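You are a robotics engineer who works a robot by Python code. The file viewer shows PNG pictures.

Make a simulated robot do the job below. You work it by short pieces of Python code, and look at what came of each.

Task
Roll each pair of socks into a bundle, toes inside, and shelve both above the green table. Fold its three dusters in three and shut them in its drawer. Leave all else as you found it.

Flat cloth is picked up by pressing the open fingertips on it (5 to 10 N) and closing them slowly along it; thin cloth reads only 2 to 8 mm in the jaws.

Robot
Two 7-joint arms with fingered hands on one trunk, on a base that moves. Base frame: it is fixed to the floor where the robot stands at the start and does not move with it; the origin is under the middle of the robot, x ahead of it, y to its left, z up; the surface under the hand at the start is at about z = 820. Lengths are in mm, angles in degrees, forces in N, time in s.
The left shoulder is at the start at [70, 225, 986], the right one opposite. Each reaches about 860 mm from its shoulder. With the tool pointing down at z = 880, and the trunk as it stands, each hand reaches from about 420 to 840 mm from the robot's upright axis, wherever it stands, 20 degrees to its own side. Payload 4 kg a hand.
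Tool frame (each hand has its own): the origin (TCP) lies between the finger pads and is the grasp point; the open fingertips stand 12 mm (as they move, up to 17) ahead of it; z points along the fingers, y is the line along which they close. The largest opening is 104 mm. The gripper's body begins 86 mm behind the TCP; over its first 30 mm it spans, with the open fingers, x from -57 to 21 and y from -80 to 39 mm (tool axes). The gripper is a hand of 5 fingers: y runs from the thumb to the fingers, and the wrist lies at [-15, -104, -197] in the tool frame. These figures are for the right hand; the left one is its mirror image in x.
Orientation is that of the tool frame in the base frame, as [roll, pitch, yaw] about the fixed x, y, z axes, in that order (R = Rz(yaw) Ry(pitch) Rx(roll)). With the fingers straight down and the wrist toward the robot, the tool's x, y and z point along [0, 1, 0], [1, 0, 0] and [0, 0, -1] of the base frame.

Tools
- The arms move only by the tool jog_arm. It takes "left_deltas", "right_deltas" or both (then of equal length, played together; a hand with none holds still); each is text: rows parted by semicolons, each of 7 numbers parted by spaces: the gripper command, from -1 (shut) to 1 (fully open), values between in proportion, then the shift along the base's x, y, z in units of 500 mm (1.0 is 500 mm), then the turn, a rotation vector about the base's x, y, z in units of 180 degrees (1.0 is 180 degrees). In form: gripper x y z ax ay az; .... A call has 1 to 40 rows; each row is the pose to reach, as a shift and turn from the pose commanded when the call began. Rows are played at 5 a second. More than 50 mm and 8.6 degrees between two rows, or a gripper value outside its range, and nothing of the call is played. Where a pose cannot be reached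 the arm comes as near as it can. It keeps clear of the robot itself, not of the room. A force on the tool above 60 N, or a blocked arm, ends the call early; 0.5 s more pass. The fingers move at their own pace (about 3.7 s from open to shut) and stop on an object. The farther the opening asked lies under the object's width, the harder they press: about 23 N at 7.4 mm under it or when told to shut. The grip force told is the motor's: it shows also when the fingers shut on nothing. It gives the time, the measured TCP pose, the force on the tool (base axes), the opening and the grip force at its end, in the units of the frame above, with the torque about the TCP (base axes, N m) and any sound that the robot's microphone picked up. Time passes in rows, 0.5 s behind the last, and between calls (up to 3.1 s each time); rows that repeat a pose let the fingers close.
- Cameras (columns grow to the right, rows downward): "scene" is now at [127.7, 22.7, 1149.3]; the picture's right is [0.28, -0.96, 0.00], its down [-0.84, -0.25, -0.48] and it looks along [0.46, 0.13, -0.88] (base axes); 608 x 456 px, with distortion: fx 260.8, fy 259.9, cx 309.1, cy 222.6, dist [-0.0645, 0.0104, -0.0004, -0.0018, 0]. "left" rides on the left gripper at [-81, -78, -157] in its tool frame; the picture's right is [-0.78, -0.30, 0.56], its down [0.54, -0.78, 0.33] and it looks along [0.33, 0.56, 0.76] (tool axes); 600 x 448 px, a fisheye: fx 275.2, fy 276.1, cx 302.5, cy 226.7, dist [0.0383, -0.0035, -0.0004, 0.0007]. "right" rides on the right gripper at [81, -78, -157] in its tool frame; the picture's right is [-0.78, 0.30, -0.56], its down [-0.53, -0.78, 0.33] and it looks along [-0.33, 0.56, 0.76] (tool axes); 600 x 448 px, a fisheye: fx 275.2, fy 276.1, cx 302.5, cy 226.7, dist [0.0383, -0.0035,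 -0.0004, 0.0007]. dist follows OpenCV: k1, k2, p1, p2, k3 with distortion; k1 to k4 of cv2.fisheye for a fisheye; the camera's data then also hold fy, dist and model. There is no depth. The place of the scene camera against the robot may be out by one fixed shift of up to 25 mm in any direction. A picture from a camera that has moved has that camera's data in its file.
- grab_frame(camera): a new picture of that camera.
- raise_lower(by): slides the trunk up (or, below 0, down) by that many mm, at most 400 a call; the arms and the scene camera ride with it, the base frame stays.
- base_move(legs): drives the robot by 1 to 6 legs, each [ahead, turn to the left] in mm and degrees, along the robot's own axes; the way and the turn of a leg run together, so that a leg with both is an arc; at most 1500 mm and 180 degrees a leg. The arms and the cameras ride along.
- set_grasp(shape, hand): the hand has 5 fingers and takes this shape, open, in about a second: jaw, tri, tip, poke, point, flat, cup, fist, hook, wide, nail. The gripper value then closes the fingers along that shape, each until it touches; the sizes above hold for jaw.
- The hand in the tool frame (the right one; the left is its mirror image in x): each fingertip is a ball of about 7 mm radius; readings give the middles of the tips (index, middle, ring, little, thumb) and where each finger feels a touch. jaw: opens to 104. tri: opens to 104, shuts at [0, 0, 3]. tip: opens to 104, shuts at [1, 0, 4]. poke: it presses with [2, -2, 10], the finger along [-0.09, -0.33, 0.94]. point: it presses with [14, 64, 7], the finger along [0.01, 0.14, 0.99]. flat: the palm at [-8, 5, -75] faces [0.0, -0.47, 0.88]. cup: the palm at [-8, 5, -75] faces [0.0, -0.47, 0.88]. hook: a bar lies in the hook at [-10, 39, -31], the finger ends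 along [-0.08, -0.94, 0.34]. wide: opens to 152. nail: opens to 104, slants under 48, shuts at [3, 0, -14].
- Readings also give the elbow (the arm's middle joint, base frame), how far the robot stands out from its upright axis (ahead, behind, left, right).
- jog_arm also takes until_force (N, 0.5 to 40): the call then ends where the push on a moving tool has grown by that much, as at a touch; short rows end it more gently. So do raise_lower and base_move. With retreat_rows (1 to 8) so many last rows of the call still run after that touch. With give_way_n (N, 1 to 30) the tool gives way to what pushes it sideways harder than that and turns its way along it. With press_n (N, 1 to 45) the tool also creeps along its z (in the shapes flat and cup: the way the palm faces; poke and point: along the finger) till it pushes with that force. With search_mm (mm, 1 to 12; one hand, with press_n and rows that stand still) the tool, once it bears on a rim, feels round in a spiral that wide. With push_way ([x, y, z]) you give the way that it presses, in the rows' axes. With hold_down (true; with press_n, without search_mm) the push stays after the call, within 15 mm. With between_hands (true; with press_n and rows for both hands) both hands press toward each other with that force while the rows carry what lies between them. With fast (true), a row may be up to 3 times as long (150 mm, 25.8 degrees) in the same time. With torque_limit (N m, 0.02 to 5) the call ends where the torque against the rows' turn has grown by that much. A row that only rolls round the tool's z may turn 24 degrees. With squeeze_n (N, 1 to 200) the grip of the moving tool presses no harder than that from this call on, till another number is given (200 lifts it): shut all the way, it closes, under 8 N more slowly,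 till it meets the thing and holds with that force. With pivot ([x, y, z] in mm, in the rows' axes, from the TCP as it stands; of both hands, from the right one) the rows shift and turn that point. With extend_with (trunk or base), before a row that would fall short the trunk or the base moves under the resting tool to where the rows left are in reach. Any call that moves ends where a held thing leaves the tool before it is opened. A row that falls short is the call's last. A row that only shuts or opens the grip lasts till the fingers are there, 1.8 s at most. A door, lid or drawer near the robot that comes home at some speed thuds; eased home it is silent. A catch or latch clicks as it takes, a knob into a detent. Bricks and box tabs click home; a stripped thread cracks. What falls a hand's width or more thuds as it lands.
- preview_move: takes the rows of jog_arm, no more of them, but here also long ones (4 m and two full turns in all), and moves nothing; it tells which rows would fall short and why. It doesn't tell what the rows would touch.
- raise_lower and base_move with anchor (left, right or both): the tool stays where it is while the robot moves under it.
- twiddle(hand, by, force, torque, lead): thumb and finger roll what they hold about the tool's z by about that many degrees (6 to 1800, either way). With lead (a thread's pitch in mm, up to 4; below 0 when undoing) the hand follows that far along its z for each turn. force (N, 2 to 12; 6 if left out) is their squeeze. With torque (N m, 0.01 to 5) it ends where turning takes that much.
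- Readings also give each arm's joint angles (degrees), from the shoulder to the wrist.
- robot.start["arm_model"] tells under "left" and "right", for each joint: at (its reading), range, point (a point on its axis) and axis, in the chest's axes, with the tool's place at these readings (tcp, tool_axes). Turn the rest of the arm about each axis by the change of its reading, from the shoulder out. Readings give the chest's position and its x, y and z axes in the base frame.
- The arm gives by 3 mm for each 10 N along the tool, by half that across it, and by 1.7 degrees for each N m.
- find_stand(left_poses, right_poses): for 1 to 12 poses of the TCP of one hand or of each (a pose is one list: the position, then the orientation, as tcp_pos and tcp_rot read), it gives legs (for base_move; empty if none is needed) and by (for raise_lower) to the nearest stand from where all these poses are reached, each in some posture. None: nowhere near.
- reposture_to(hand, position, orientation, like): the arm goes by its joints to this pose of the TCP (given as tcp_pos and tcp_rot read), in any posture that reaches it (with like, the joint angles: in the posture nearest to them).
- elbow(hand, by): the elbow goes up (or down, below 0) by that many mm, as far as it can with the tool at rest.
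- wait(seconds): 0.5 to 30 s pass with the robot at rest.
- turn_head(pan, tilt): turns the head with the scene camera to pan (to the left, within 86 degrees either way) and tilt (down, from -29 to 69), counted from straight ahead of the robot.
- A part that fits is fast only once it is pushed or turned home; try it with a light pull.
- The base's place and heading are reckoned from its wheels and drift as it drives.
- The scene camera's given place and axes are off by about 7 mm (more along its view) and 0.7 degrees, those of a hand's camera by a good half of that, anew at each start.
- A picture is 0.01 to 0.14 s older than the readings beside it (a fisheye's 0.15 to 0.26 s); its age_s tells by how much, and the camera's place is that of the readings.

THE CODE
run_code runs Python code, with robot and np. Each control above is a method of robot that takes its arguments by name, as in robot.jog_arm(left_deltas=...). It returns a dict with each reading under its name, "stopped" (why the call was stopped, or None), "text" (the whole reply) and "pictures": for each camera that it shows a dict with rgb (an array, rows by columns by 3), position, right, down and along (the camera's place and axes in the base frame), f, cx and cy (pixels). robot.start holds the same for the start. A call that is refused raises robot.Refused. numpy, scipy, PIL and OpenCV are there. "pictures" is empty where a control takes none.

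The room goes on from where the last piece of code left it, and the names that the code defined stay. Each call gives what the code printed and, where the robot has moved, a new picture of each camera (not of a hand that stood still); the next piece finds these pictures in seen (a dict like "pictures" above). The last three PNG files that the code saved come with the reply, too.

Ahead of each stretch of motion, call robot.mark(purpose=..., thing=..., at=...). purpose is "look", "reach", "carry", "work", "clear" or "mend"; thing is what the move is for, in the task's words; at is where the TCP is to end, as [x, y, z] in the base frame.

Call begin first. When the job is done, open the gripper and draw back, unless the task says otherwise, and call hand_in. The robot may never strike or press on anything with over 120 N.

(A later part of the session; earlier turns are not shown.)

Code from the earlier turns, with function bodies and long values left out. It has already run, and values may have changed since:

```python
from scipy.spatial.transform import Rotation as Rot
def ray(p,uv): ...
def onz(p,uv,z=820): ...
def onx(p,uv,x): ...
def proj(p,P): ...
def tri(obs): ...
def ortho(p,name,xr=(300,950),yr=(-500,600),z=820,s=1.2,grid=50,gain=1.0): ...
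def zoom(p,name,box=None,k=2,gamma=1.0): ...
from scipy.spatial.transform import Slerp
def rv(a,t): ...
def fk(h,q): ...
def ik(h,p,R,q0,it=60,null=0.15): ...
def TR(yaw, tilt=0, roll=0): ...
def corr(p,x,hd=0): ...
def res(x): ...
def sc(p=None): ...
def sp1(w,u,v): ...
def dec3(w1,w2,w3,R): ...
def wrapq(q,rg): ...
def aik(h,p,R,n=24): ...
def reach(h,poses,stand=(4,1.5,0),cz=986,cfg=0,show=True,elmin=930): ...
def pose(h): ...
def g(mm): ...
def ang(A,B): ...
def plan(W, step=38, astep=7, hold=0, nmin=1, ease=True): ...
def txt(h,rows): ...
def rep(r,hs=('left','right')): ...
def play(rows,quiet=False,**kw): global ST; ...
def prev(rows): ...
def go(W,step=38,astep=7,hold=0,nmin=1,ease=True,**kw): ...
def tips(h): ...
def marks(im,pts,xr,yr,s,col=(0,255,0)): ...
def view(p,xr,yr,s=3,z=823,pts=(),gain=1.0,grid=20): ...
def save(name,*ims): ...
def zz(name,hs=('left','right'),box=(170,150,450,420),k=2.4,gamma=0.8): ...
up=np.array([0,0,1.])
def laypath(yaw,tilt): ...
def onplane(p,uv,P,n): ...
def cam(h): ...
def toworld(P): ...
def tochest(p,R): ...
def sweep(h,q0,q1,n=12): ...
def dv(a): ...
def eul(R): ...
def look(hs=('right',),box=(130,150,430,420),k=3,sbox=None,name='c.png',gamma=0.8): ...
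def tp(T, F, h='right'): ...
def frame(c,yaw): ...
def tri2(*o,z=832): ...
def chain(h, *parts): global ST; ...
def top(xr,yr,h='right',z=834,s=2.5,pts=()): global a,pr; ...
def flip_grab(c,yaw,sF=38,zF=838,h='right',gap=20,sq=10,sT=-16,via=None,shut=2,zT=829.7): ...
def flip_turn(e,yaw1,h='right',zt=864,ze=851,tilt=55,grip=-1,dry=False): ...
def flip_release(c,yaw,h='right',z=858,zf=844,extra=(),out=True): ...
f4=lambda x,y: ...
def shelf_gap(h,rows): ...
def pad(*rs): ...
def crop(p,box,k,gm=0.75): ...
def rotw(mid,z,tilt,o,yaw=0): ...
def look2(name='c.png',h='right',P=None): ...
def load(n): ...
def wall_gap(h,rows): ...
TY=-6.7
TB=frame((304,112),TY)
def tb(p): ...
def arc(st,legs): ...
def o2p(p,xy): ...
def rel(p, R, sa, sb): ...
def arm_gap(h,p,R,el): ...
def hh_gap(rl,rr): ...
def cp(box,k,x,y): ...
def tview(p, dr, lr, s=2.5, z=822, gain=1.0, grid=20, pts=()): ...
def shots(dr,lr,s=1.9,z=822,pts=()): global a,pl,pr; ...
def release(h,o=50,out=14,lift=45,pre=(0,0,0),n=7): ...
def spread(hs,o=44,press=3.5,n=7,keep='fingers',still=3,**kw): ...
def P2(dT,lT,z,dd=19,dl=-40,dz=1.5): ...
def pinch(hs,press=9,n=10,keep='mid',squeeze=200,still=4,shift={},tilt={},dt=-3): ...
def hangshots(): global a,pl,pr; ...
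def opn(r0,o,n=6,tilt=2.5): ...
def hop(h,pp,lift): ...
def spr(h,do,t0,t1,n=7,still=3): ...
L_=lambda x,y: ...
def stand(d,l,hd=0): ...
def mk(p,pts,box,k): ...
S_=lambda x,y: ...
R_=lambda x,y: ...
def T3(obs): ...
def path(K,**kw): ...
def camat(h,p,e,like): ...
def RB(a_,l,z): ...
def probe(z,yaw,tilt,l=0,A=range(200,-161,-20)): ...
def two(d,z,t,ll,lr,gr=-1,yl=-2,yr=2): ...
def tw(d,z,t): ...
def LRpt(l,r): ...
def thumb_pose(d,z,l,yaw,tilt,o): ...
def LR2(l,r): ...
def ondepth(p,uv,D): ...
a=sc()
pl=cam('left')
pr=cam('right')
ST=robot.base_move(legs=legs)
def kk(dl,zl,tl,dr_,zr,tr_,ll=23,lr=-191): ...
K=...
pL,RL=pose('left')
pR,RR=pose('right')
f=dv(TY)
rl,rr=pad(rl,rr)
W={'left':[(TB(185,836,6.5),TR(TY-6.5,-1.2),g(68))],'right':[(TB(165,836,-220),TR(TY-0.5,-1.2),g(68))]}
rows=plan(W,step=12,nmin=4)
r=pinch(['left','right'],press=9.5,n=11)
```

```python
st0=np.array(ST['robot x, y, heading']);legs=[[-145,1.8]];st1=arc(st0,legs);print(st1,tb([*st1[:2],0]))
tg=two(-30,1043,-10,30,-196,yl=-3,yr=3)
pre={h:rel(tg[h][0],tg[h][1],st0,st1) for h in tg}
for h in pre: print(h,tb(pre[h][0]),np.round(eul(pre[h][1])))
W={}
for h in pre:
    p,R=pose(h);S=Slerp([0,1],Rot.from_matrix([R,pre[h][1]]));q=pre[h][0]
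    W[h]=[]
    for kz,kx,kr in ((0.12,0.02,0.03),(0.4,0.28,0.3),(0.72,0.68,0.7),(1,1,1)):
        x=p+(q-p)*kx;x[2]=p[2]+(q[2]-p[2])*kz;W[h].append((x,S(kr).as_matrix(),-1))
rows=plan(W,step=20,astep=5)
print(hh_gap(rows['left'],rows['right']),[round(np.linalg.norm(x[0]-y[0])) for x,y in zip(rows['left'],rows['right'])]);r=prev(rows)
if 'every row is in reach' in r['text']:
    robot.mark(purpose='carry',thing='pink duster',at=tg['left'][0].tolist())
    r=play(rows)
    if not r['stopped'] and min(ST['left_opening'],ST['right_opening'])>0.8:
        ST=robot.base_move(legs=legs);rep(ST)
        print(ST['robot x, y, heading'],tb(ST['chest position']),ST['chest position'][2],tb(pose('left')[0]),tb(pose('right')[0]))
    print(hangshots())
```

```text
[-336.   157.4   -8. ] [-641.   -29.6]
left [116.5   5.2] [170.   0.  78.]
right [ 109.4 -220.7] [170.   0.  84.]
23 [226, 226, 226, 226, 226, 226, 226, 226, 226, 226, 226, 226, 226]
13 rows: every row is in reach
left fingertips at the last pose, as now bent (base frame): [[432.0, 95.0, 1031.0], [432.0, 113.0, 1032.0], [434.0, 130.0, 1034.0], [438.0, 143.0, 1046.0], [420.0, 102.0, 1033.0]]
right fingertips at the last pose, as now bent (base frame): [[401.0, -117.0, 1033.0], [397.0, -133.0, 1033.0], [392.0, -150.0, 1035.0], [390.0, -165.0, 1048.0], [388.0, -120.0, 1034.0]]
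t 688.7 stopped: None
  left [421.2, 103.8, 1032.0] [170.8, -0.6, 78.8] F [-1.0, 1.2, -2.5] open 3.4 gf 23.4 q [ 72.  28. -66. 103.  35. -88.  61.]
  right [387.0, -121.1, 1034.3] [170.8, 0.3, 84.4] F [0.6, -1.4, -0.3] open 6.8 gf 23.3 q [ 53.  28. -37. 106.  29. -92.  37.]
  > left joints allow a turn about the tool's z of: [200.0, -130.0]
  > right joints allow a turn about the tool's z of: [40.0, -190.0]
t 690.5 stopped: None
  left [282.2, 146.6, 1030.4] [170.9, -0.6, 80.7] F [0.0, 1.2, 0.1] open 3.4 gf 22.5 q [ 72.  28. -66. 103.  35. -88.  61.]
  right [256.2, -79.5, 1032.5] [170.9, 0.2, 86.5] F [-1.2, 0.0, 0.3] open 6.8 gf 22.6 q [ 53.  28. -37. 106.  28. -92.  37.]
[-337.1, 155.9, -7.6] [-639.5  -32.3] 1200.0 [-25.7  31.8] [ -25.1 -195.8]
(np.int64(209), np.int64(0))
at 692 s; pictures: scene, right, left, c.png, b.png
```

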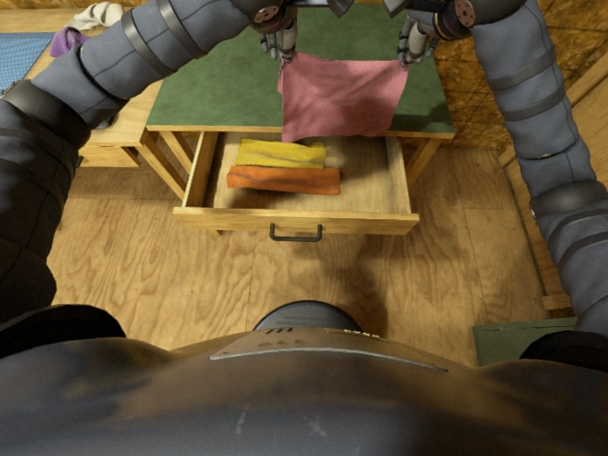

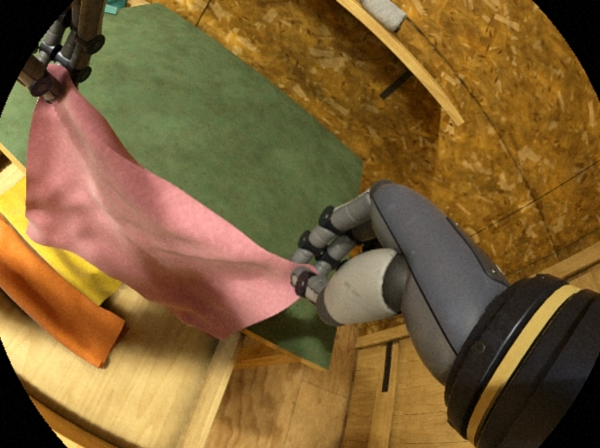

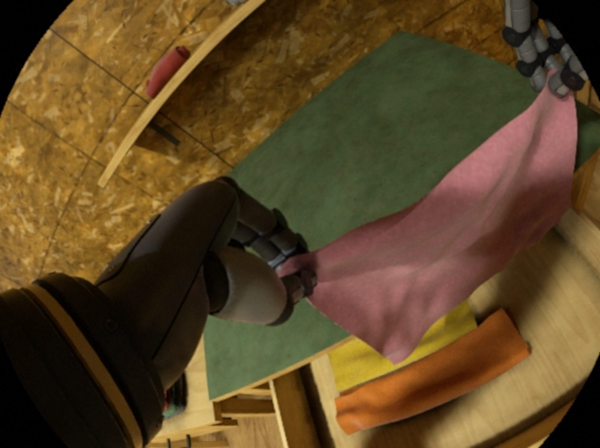

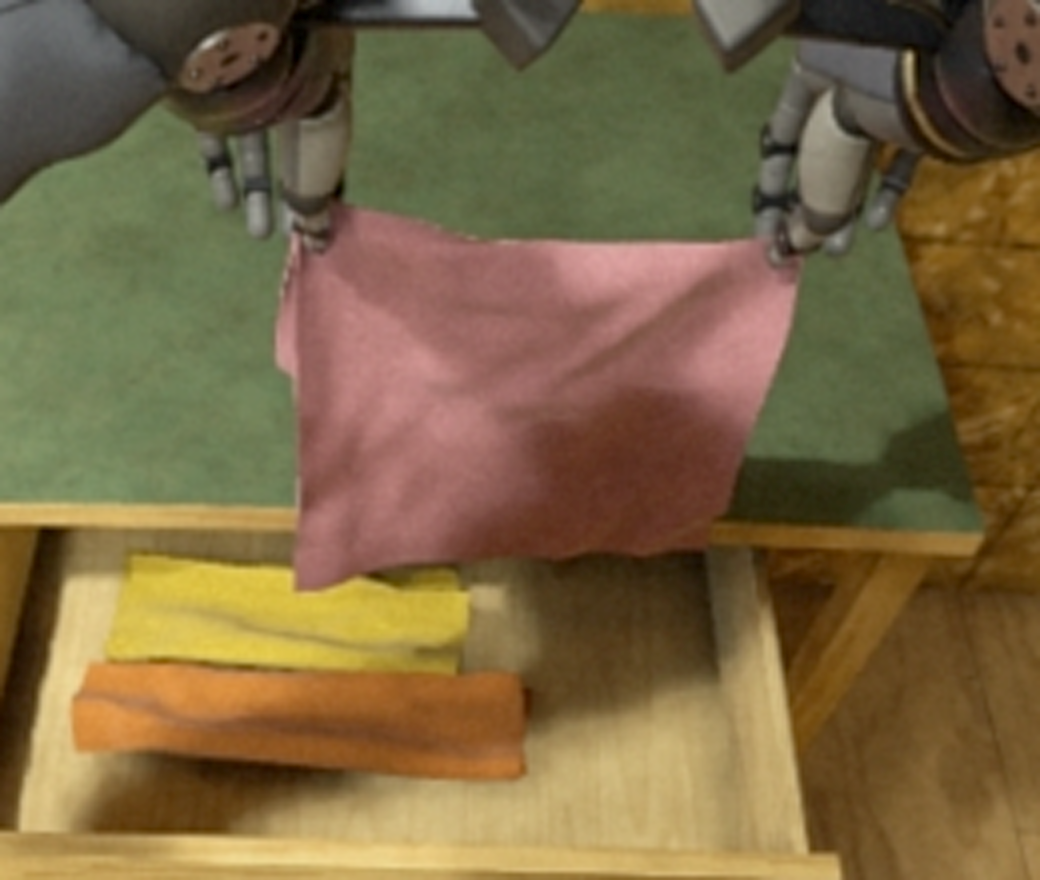

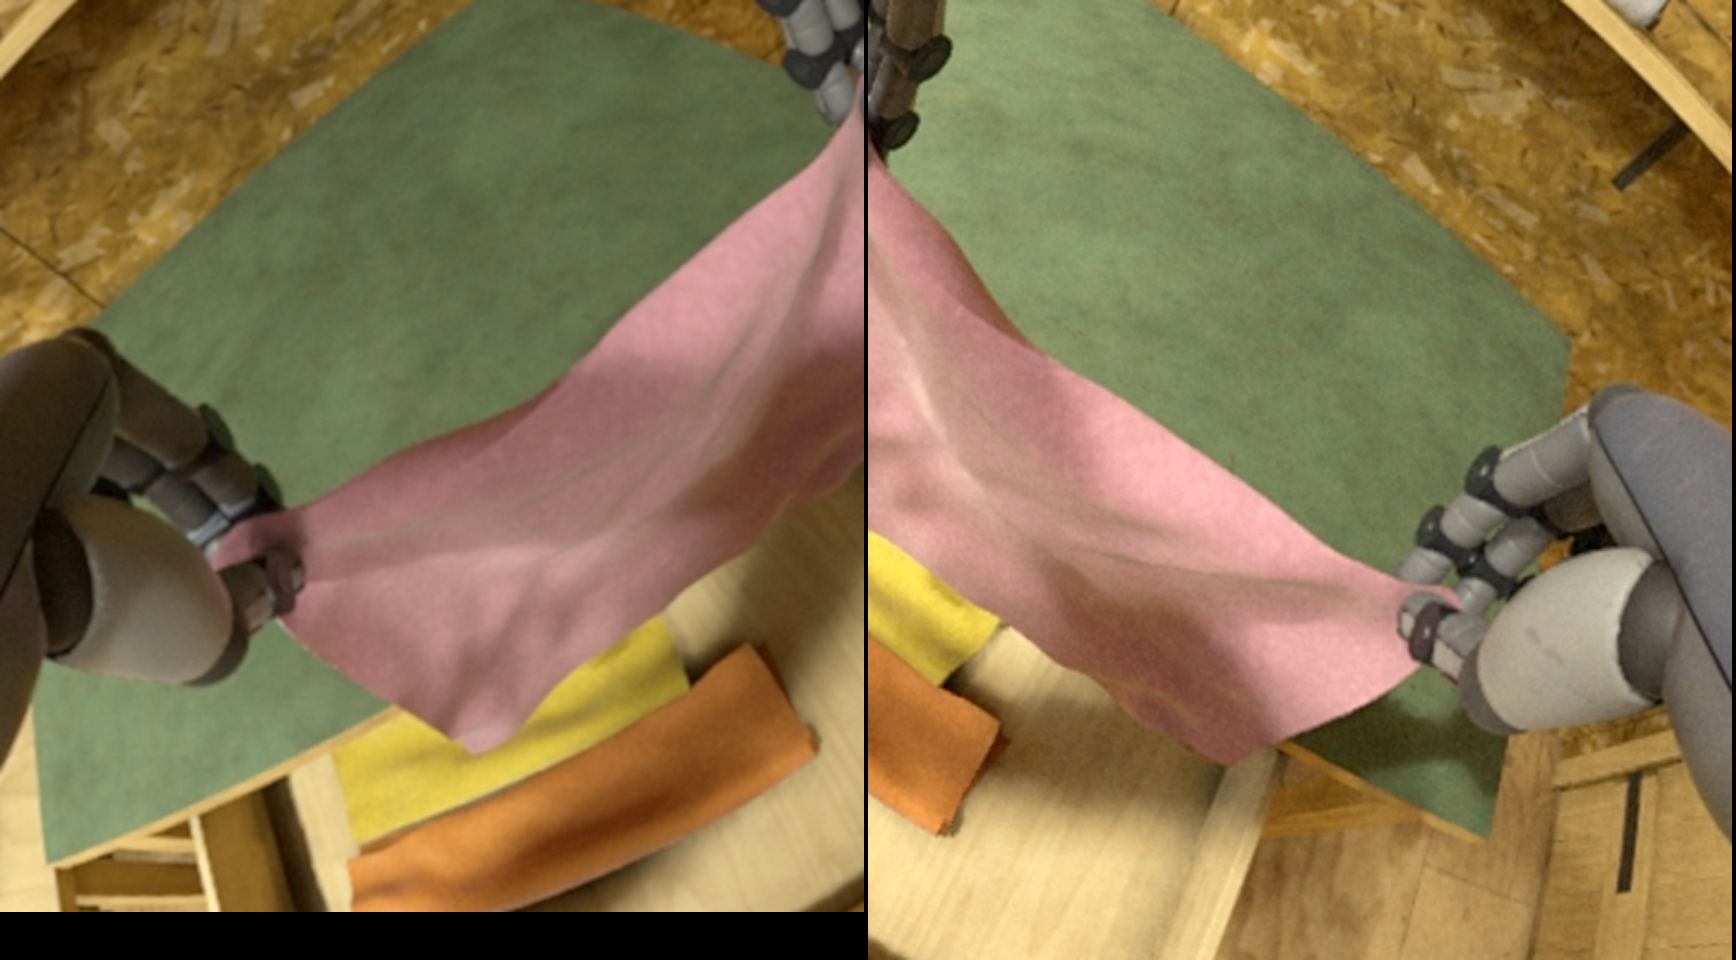

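```python
org=hangshots();print(org)
save('a.png',tview(a,(-320,20),(-320,320),1.4,793),tview(a,(-320,20),(-320,320),1.4,708))
save('b.png',crop(pl,(300,230,600,448),3,0.8),crop(pr,(0,180,300,448),3,0.8))
```

```text
(np.int64(209), np.int64(0))
at 694 s; pictures: c.png, a.png, b.png
```

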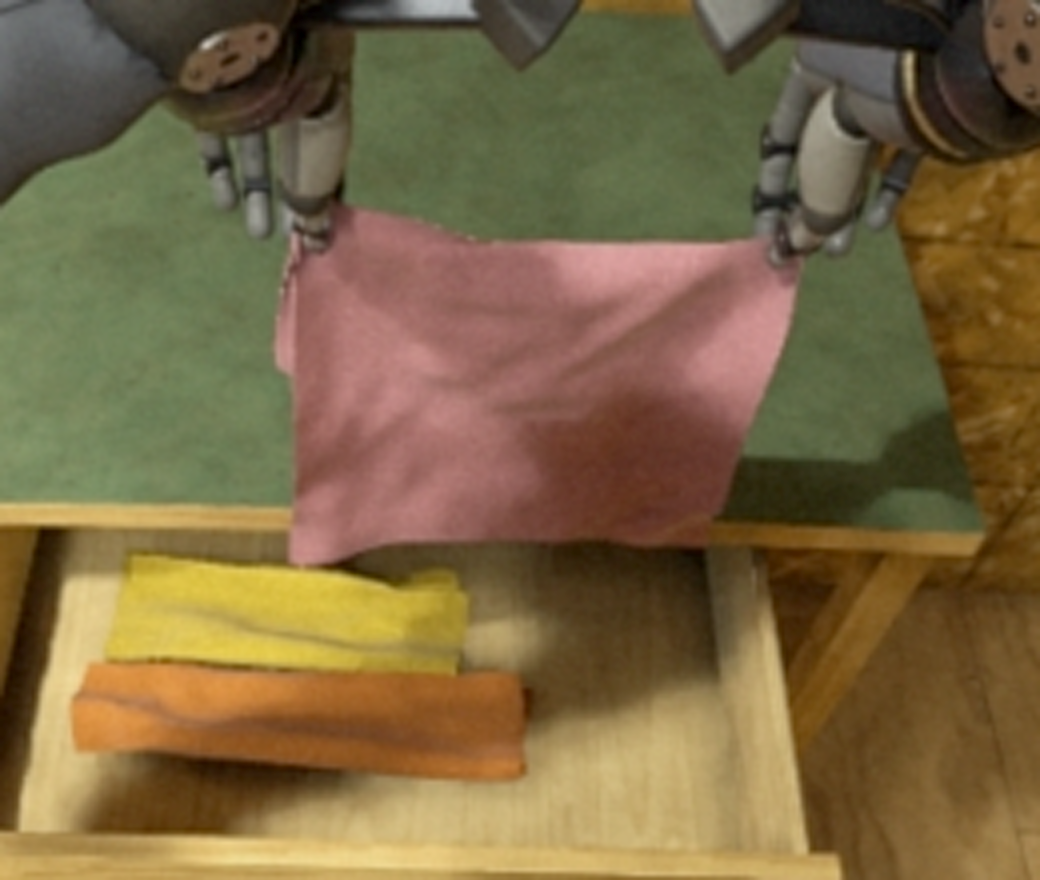

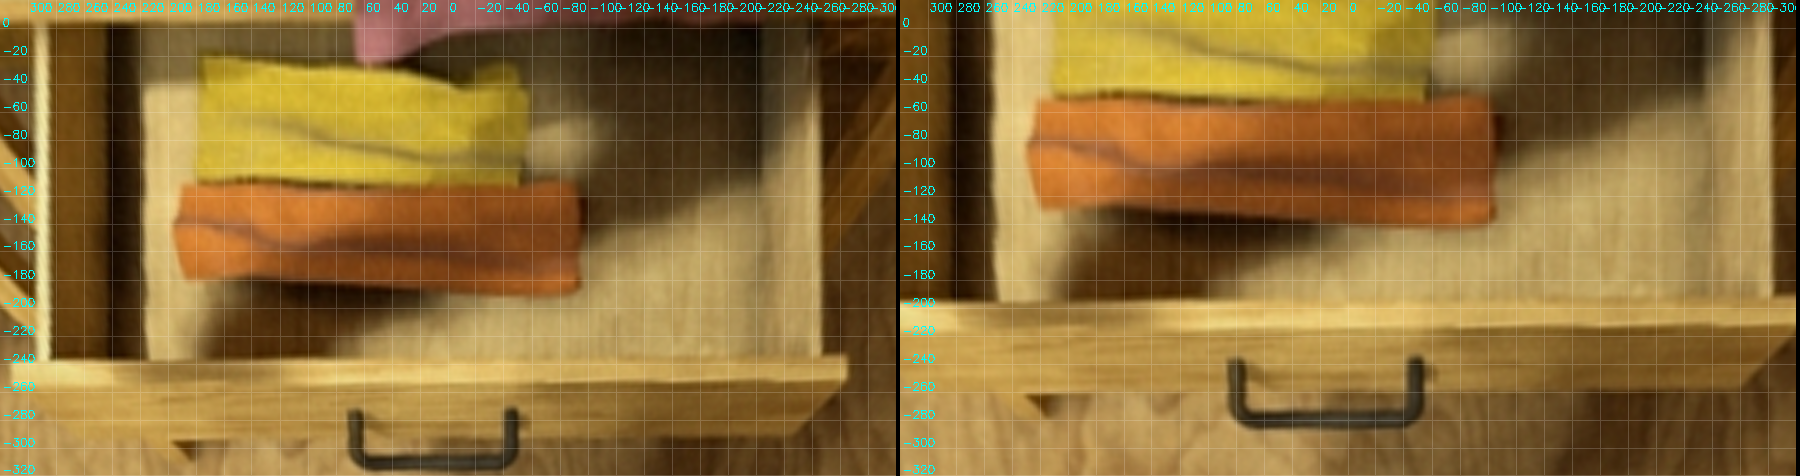

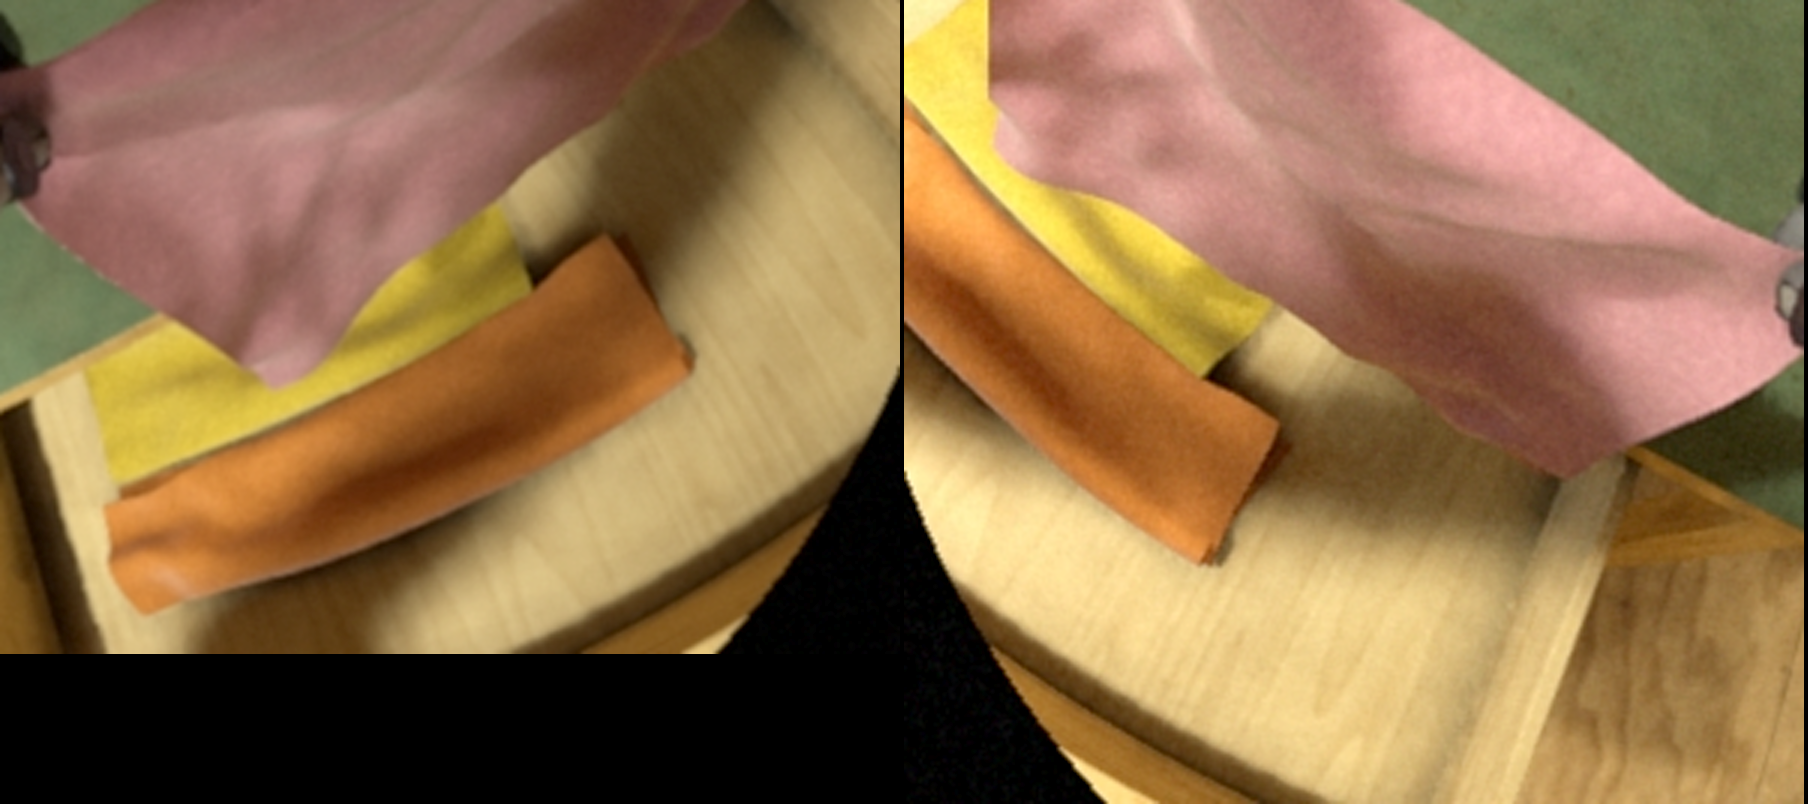

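```python
bl=(300,230,600,448);br=(0,180,300,448)
cL=T3([(a,cp(org,4,295,562)),(pl,cp(bl,3,275,386)),(pr,cp(br,3,998-904,150))])
cR=T3([(a,cp(org,4,708,545)),(pr,cp(br,3,1567-904,478))])
for xy in [(380,545),(480,541),(600,541),(680,548)]:
    print(xy,[(D,ondepth(a,cp(org,4,*xy),D)) for D in (-40,-25,-10)])
print('flap corner',[(D,ondepth(a,cp(org,4,279,368),D)) for D in (-25,-10,5,20)])
print('orange near right');T3([(a,cp(org,4,524,775)),(pl,cp(bl,3,690,372)),(pr,cp(br,3,1207-904,563))])
print(pose('left')[0][2],pose('right')[0][2],ST['left_opening'],ST['right_opening'])
save('a.png',tview(pl,(-280,-100),(-300,100),2,703),tview(pr,(-280,-100),(-300,100),2,703))
```

```text
[-61.5  55.1] 836 [0.5, 2.6, 2.3]
[ -34.3 -214.4] 837 [3.8, 3.8]
(380, 545) [(-40, (np.float64(1.9), 831)), (-25, (np.float64(2.7), 814)), (-10, (np.float64(3.5), 798))]
(480, 541) [(-40, (np.float64(-62.4), 838)), (-25, (np.float64(-63.6), 822)), (-10, (np.float64(-64.8), 805))]
(600, 541) [(-40, (np.float64(-138.9), 842)), (-25, (np.float64(-142.6), 826)), (-10, (np.float64(-146.2), 810))]
(680, 548) [(-40, (np.float64(-191.3), 839)), (-25, (np.float64(-196.6), 823)), (-10, (np.float64(-201.9), 806))]
flap corner [(-25, (np.float64(57.0), 953)), (-10, (np.float64(59.4), 941)), (5, (np.float64(61.9), 928)), (20, (np.float64(64.4), 916))]
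orange near right
[-139.6 -102.7] 712 [0.7, 2.6, 2.2]
1030.4 1032.5 3.4 6.8
at 694 s; pictures: a.png
```

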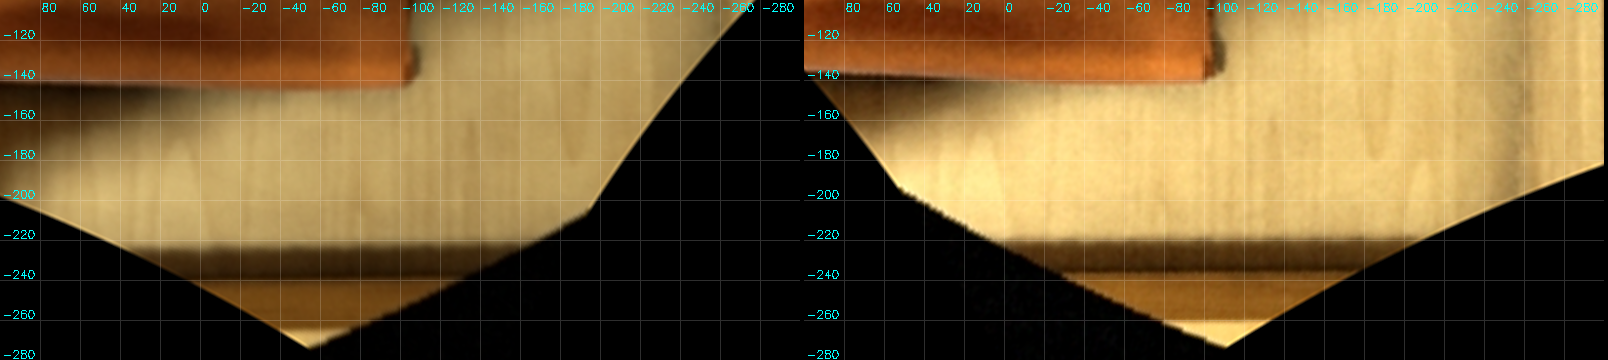

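```python
LL,LR=31,-196
def t3(d,z,t): return two(d,z,t,LL,LR,yl=-2.5,yr=2.5)
K1=[t3(-36,985,-7),t3(-45,930,-4),t3(-68,906,-3),t3(-100,894,-2),t3(-132,881,0),t3(-166,859,2),t3(-196,833,4)]
K2=[t3(-220,815,7),t3(-232,813,9),t3(-222,801,12),t3(-204,781,14),t3(-171,748,14),t3(-140,725,12)]
rows=path(K1+K2,step=18,astep=5);print(hh_gap(rows['left'],rows['right']));r=prev(rows)
def board_gap(h,rows):
    sx=1 if h=='right' else -1;best=(1e9,None)
    B=[((-15*sx,-104,-197),44),((81*sx,-78,-157),28),((-15*sx,-50,-135),42),((-15*sx,-55,-100),26),((0,-38,-72),22),((0,-32,-48),19),((0,-24,-22),10),((0,-10,2),8),((-42*sx,10,-12),8),((-40*sx,30,-50),14)]
    for p,R,_ in rows:
        for c,rad in B:
            w=p+R@np.array(c,float);d,l=tb(w)
            gb=np.hypot(max(0,d+237,-256-d),max(0,w[2]-793))-rad
            gw=np.hypot(max(0,l+262),max(0,w[2]-788))-rad
            if min(gb,gw)<best[0]: best=(round(min(gb,gw),1),c,tb(p)[0],round(p[2]))
    return best
print(board_gap('left',rows['left']),board_gap('right',rows['right']))
for k in K2:
    for h in k: reach(h,[k[h][:2]],stand=tuple(ST['robot x, y, heading']),cz=1200,elmin=850)
```

```text
16
27 rows: every row is in reach
left fingertips at the last pose, as now bent (base frame): [[178.0, 154.0, 720.0], [175.0, 170.0, 722.0], [176.0, 186.0, 725.0], [182.0, 200.0, 737.0], [166.0, 159.0, 726.0]]
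right fingertips at the last pose, as now bent (base frame): [[153.0, -60.0, 721.0], [146.0, -77.0, 722.0], [144.0, -94.0, 725.0], [148.0, -109.0, 736.0], [140.0, -64.0, 728.0]]
(np.float64(1.5), (0, -10, 2), np.float64(-222.1), 801) (np.float64(1.5), (0, -10, 2), np.float64(-222.1), 801)
left [ 89. 168. 815.] d 355 q [ 43.  33. -74. 120.  21. -90.  75.] margin 24 elbow [-22. 503. 994.]
right [ 63. -57. 815.] d 335 q [ 52.  50. -83. 124.  28. -76.  75.] margin 20 elbow [-157. -341. 1062.]
left [ 77. 170. 813.] d 351 q [ 43.  33. -75. 121.  23. -91.  76.] margin 23 elbow [-23. 504. 993.]
right [ 51. -56. 813.] d 330 q [ 52.  51. -83. 125.  30. -77.  76.] margin 19 elbow [-158. -342. 1063.]
left [ 87. 169. 801.] d 372 q [ 57.  34. -89. 116.  33. -83.  84.] margin 28 elbow [  17.  502. 1045.]
right [ 61. -57. 801.] d 353 q [ 51.  49. -82. 121.  33. -76.  72.] margin 23 elbow [-152. -336. 1056.]
left [105. 167. 781.] d 401 q [ 54.  32. -86. 110.  34. -81.  79.] margin 34 elbow [  13.  496. 1033.]
right [ 79. -59. 781.] d 384 q [ 50.  46. -80. 114.  36. -74.  68.] margin 30 elbow [-145. -326. 1046.]
left [138. 163. 748.] d 444 q [ 63.  29. -98. 100.  38. -69.  82.] margin 44 elbow [  37.  477. 1061.]
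right [111. -63. 748.] d 429 q [ 48.  42. -79. 103.  35. -69.  64.] margin 41 elbow [-136. -308. 1029.]
left [169. 159. 725.] d 476 q [ 59.  27. -95.  91.  35. -65.  78.] margin 50 elbow [  31.  466. 1042.]
right [142. -66. 725.] d 462 q [ 47.  39. -78.  95.  33. -64.  61.] margin 49 elbow [-129. -293. 1017.]
at 694 s; pictures: scene
```

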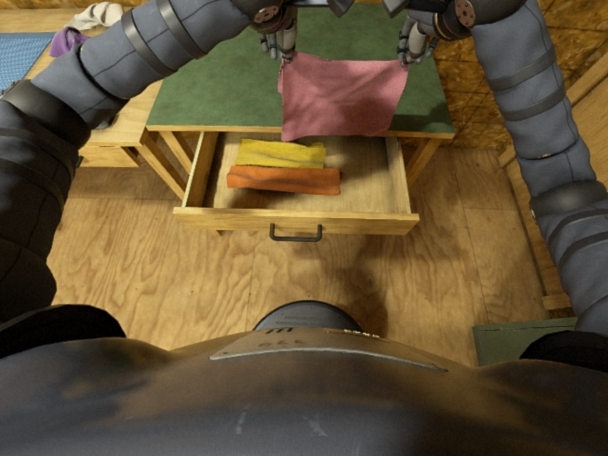

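```python
rows=path(K1,step=19,astep=5)
robot.mark(purpose='work',thing='pink duster',at=rows['left'][-1][0].tolist())
r=play(rows)
a=sc();pl=cam('left');pr=cam('right')
save('a.png',*[tview(p,(-260,0),(-270,110),1.55,708,gain=1.2) for p in (pl,a,pr)])
save('b.png',crop(pl,(190,40,560,430),2.3),crop(pr,(50,20,420,430),2.3))
zoom(a,'c.png',(220,100,450,250),5,0.85)
```

```text
t 697.7 stopped: None
  left [110.2, 165.8, 834.3] [-176.2, 0.2, 80.7] F [-0.1, 1.7, -0.8] open 3.4 gf 23.2 q [ 48.  34. -77. 121.  22. -90.  77.]
  right [83.9, -59.7, 834.5] [-176.3, -0.1, 85.9] F [1.3, 0.8, 1.6] open 6.8 gf 23.0 q [ 21.  38. -43. 125.  19. -87.  49.]
  > left joints allow a turn about the tool's z of: [240.0, -90.0]
  > right joints allow a turn about the tool's z of: [40.0, -230.0]
at 698 s; pictures: scene, right, left, a.png, b.png, c.png
```

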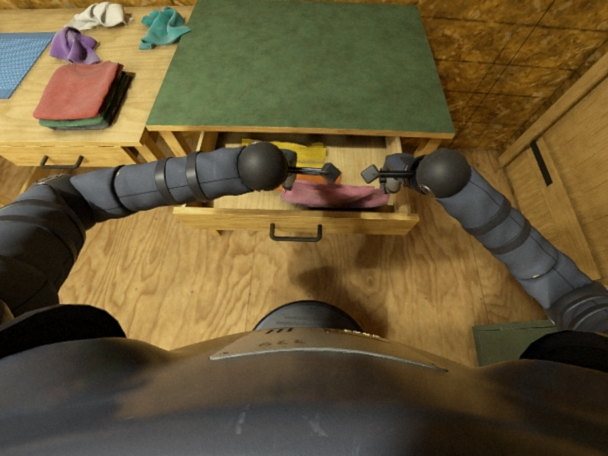

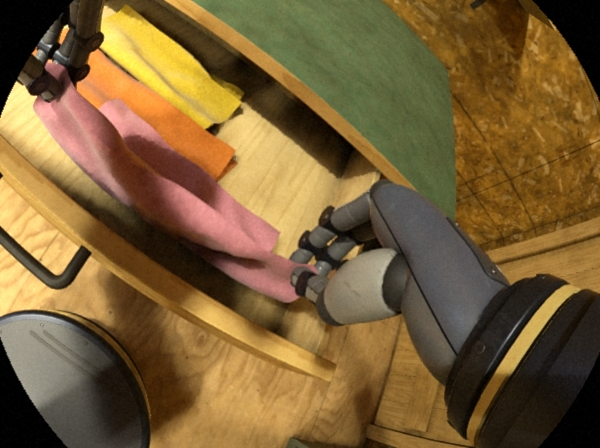

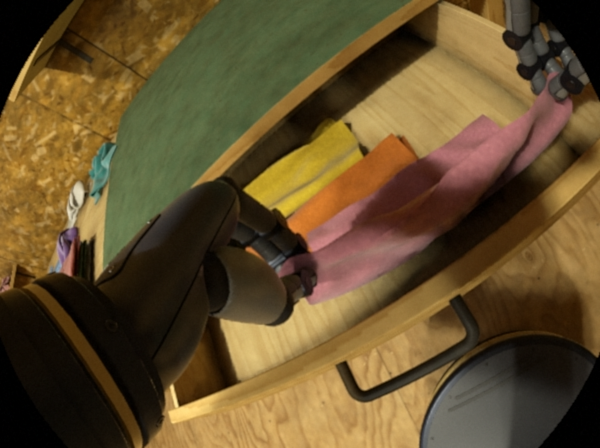

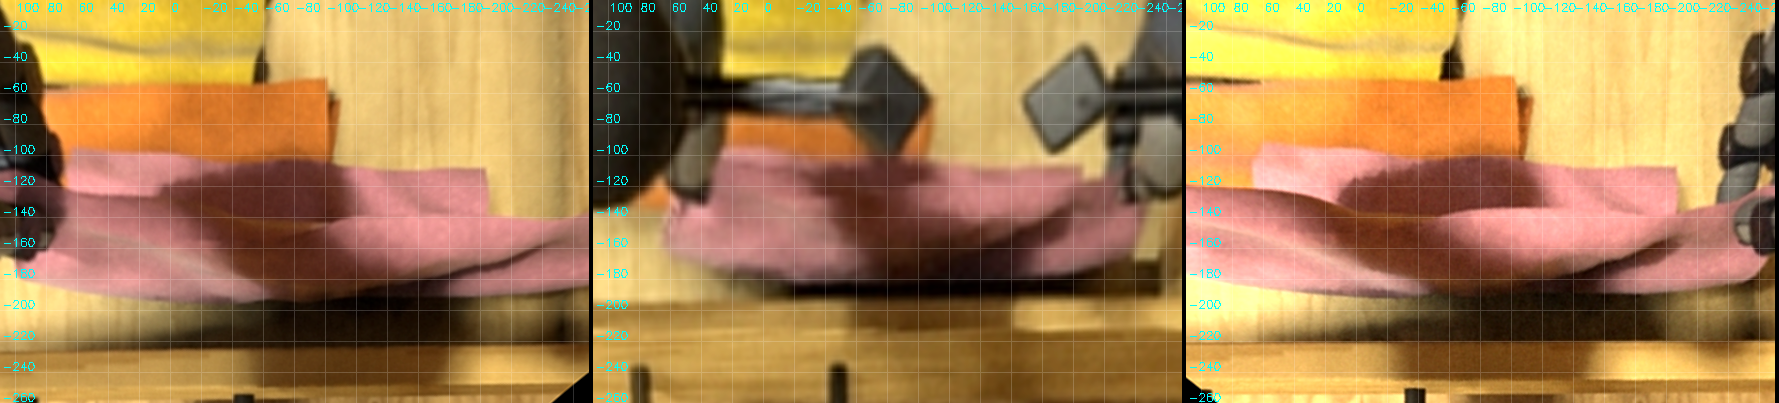

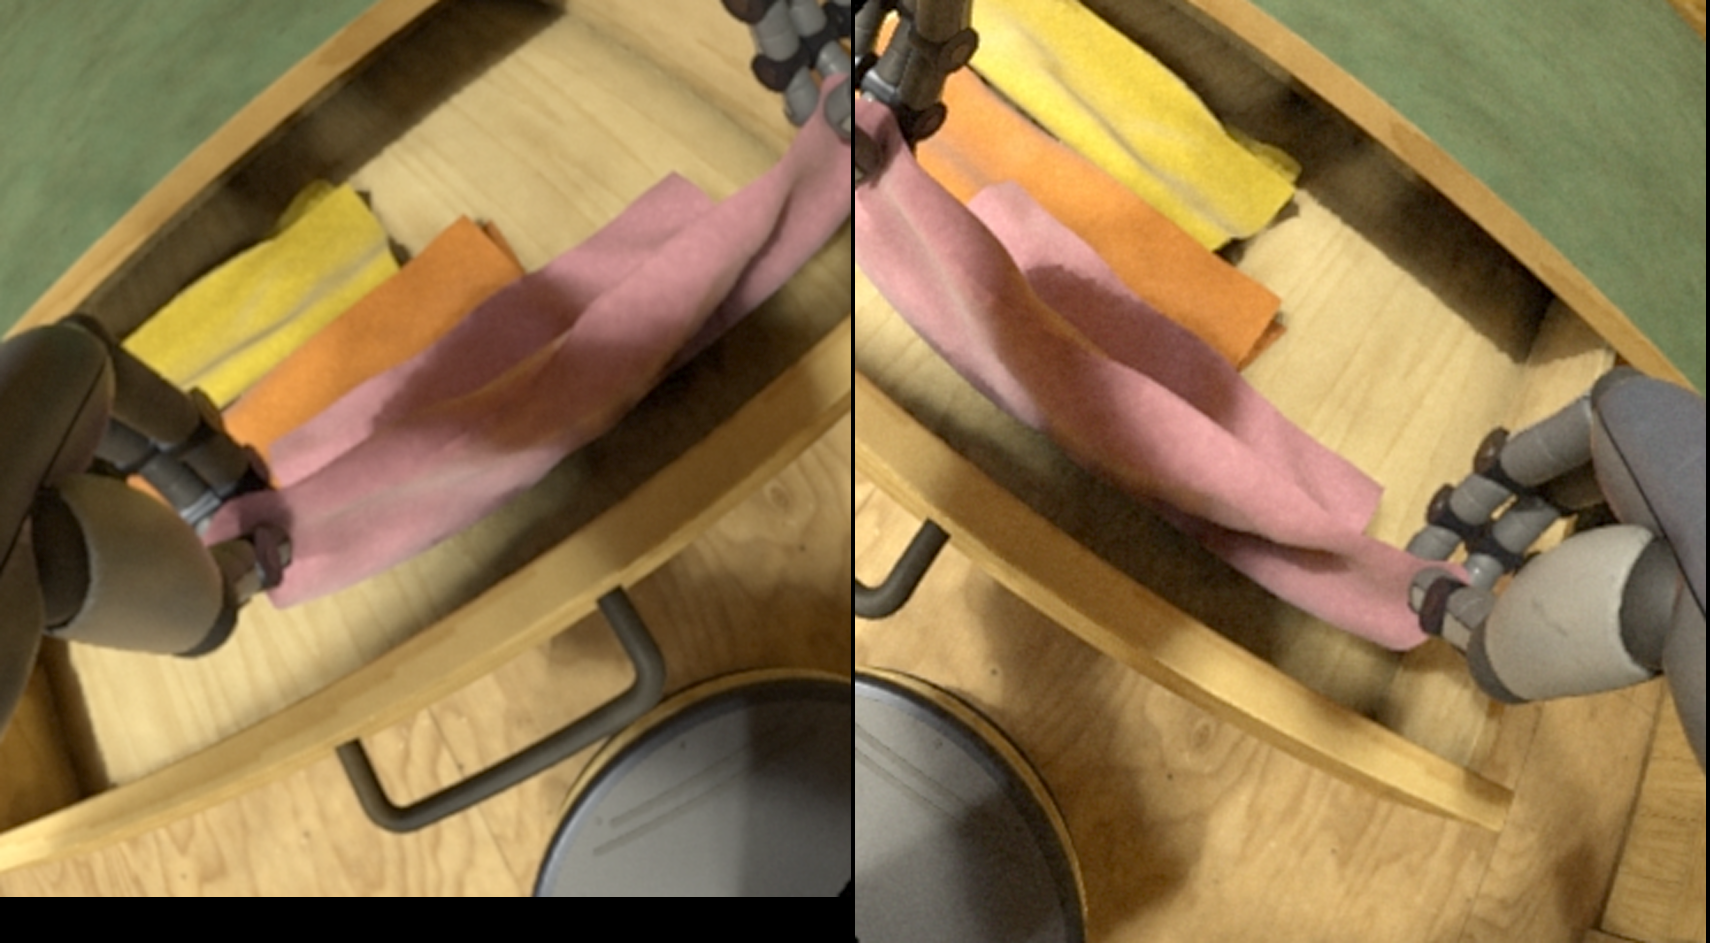

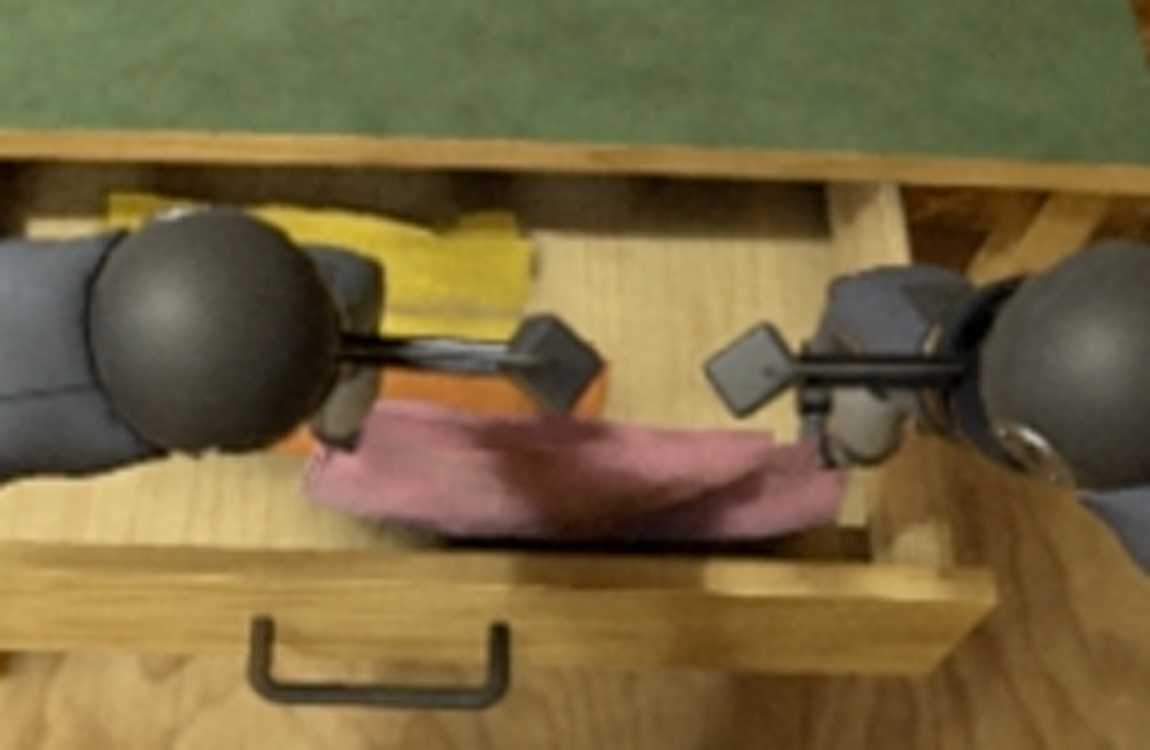

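```python
def t4(d,zl,zr,t,ll=LL,lr=LR):
    return {'left':(TB(d,zl,ll),TR(TY-2.5,t),-1),'right':(TB(d,zr,lr),TR(TY+2.5,t),-1)}
K2=[t4(-218,820,820,7),t4(-232,813,813,9),t4(-217,803,803,11,LL+2,LR+2),t4(-200,783,783,13,LL+4,LR+4),t4(-172,753,751,13,LL+6,LR+6),t4(-146,740,732,11,LL+7,LR+7)]
rows=path(K2,step=12,astep=4)
print(board_gap('left',rows['left']),board_gap('right',rows['right']),hh_gap(rows['left'],rows['right']));r=prev(rows)
if 'every row is in reach' in r['text']:
    robot.mark(purpose='work',thing='pink duster',at=rows['left'][-1][0].tolist())
    r=play(rows)
    a=sc();pl=cam('left');pr=cam('right')
    save('a.png',*[tview(p,(-260,0),(-270,110),1.55,712,gain=1.2) for p in (pl,a,pr)])
    save('b.png',crop(pl,(190,40,560,430),2.3),crop(pr,(50,20,420,430),2.3))
    zoom(a,'c.png',(220,100,450,250),5,0.85)
```

```text
(np.float64(6.5), (0, -10, 2), np.float64(-224.7), 808) (np.float64(6.5), (0, -10, 2), np.float64(-224.7), 808) 17
15 rows: every row is in reach
left fingertips at the last pose, as now bent (base frame): [[175.0, 161.0, 734.0], [172.0, 178.0, 736.0], [173.0, 194.0, 739.0], [180.0, 207.0, 751.0], [165.0, 166.0, 740.0]]
right fingertips at the last pose, as now bent (base frame): [[150.0, -52.0, 727.0], [144.0, -70.0, 728.0], [141.0, -87.0, 731.0], [145.0, -102.0, 742.0], [138.0, -56.0, 733.0]]
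t 701.3 stopped: None
  left [164.4, 167.2, 740.5] [-168.8, -0.3, 80.8] F [-0.7, 2.4, -1.5] open 3.4 gf 23.1 q [ 47.  29. -78.  97.  28. -74.  69.]
  right [137.6, -58.4, 732.2] [-168.8, 0.2, 85.9] F [-1.1, -0.2, 0.0] open 6.8 gf 23.3 q [ 25.  29. -46.  98.  20. -75.  42.]
  > left joints allow a turn about the tool's z of: [150.0, -140.0]
  > right joints allow a turn about the tool's z of: [80.0, -150.0]
at 701 s; pictures: scene, right, left, a.png, b.png, c.png
```

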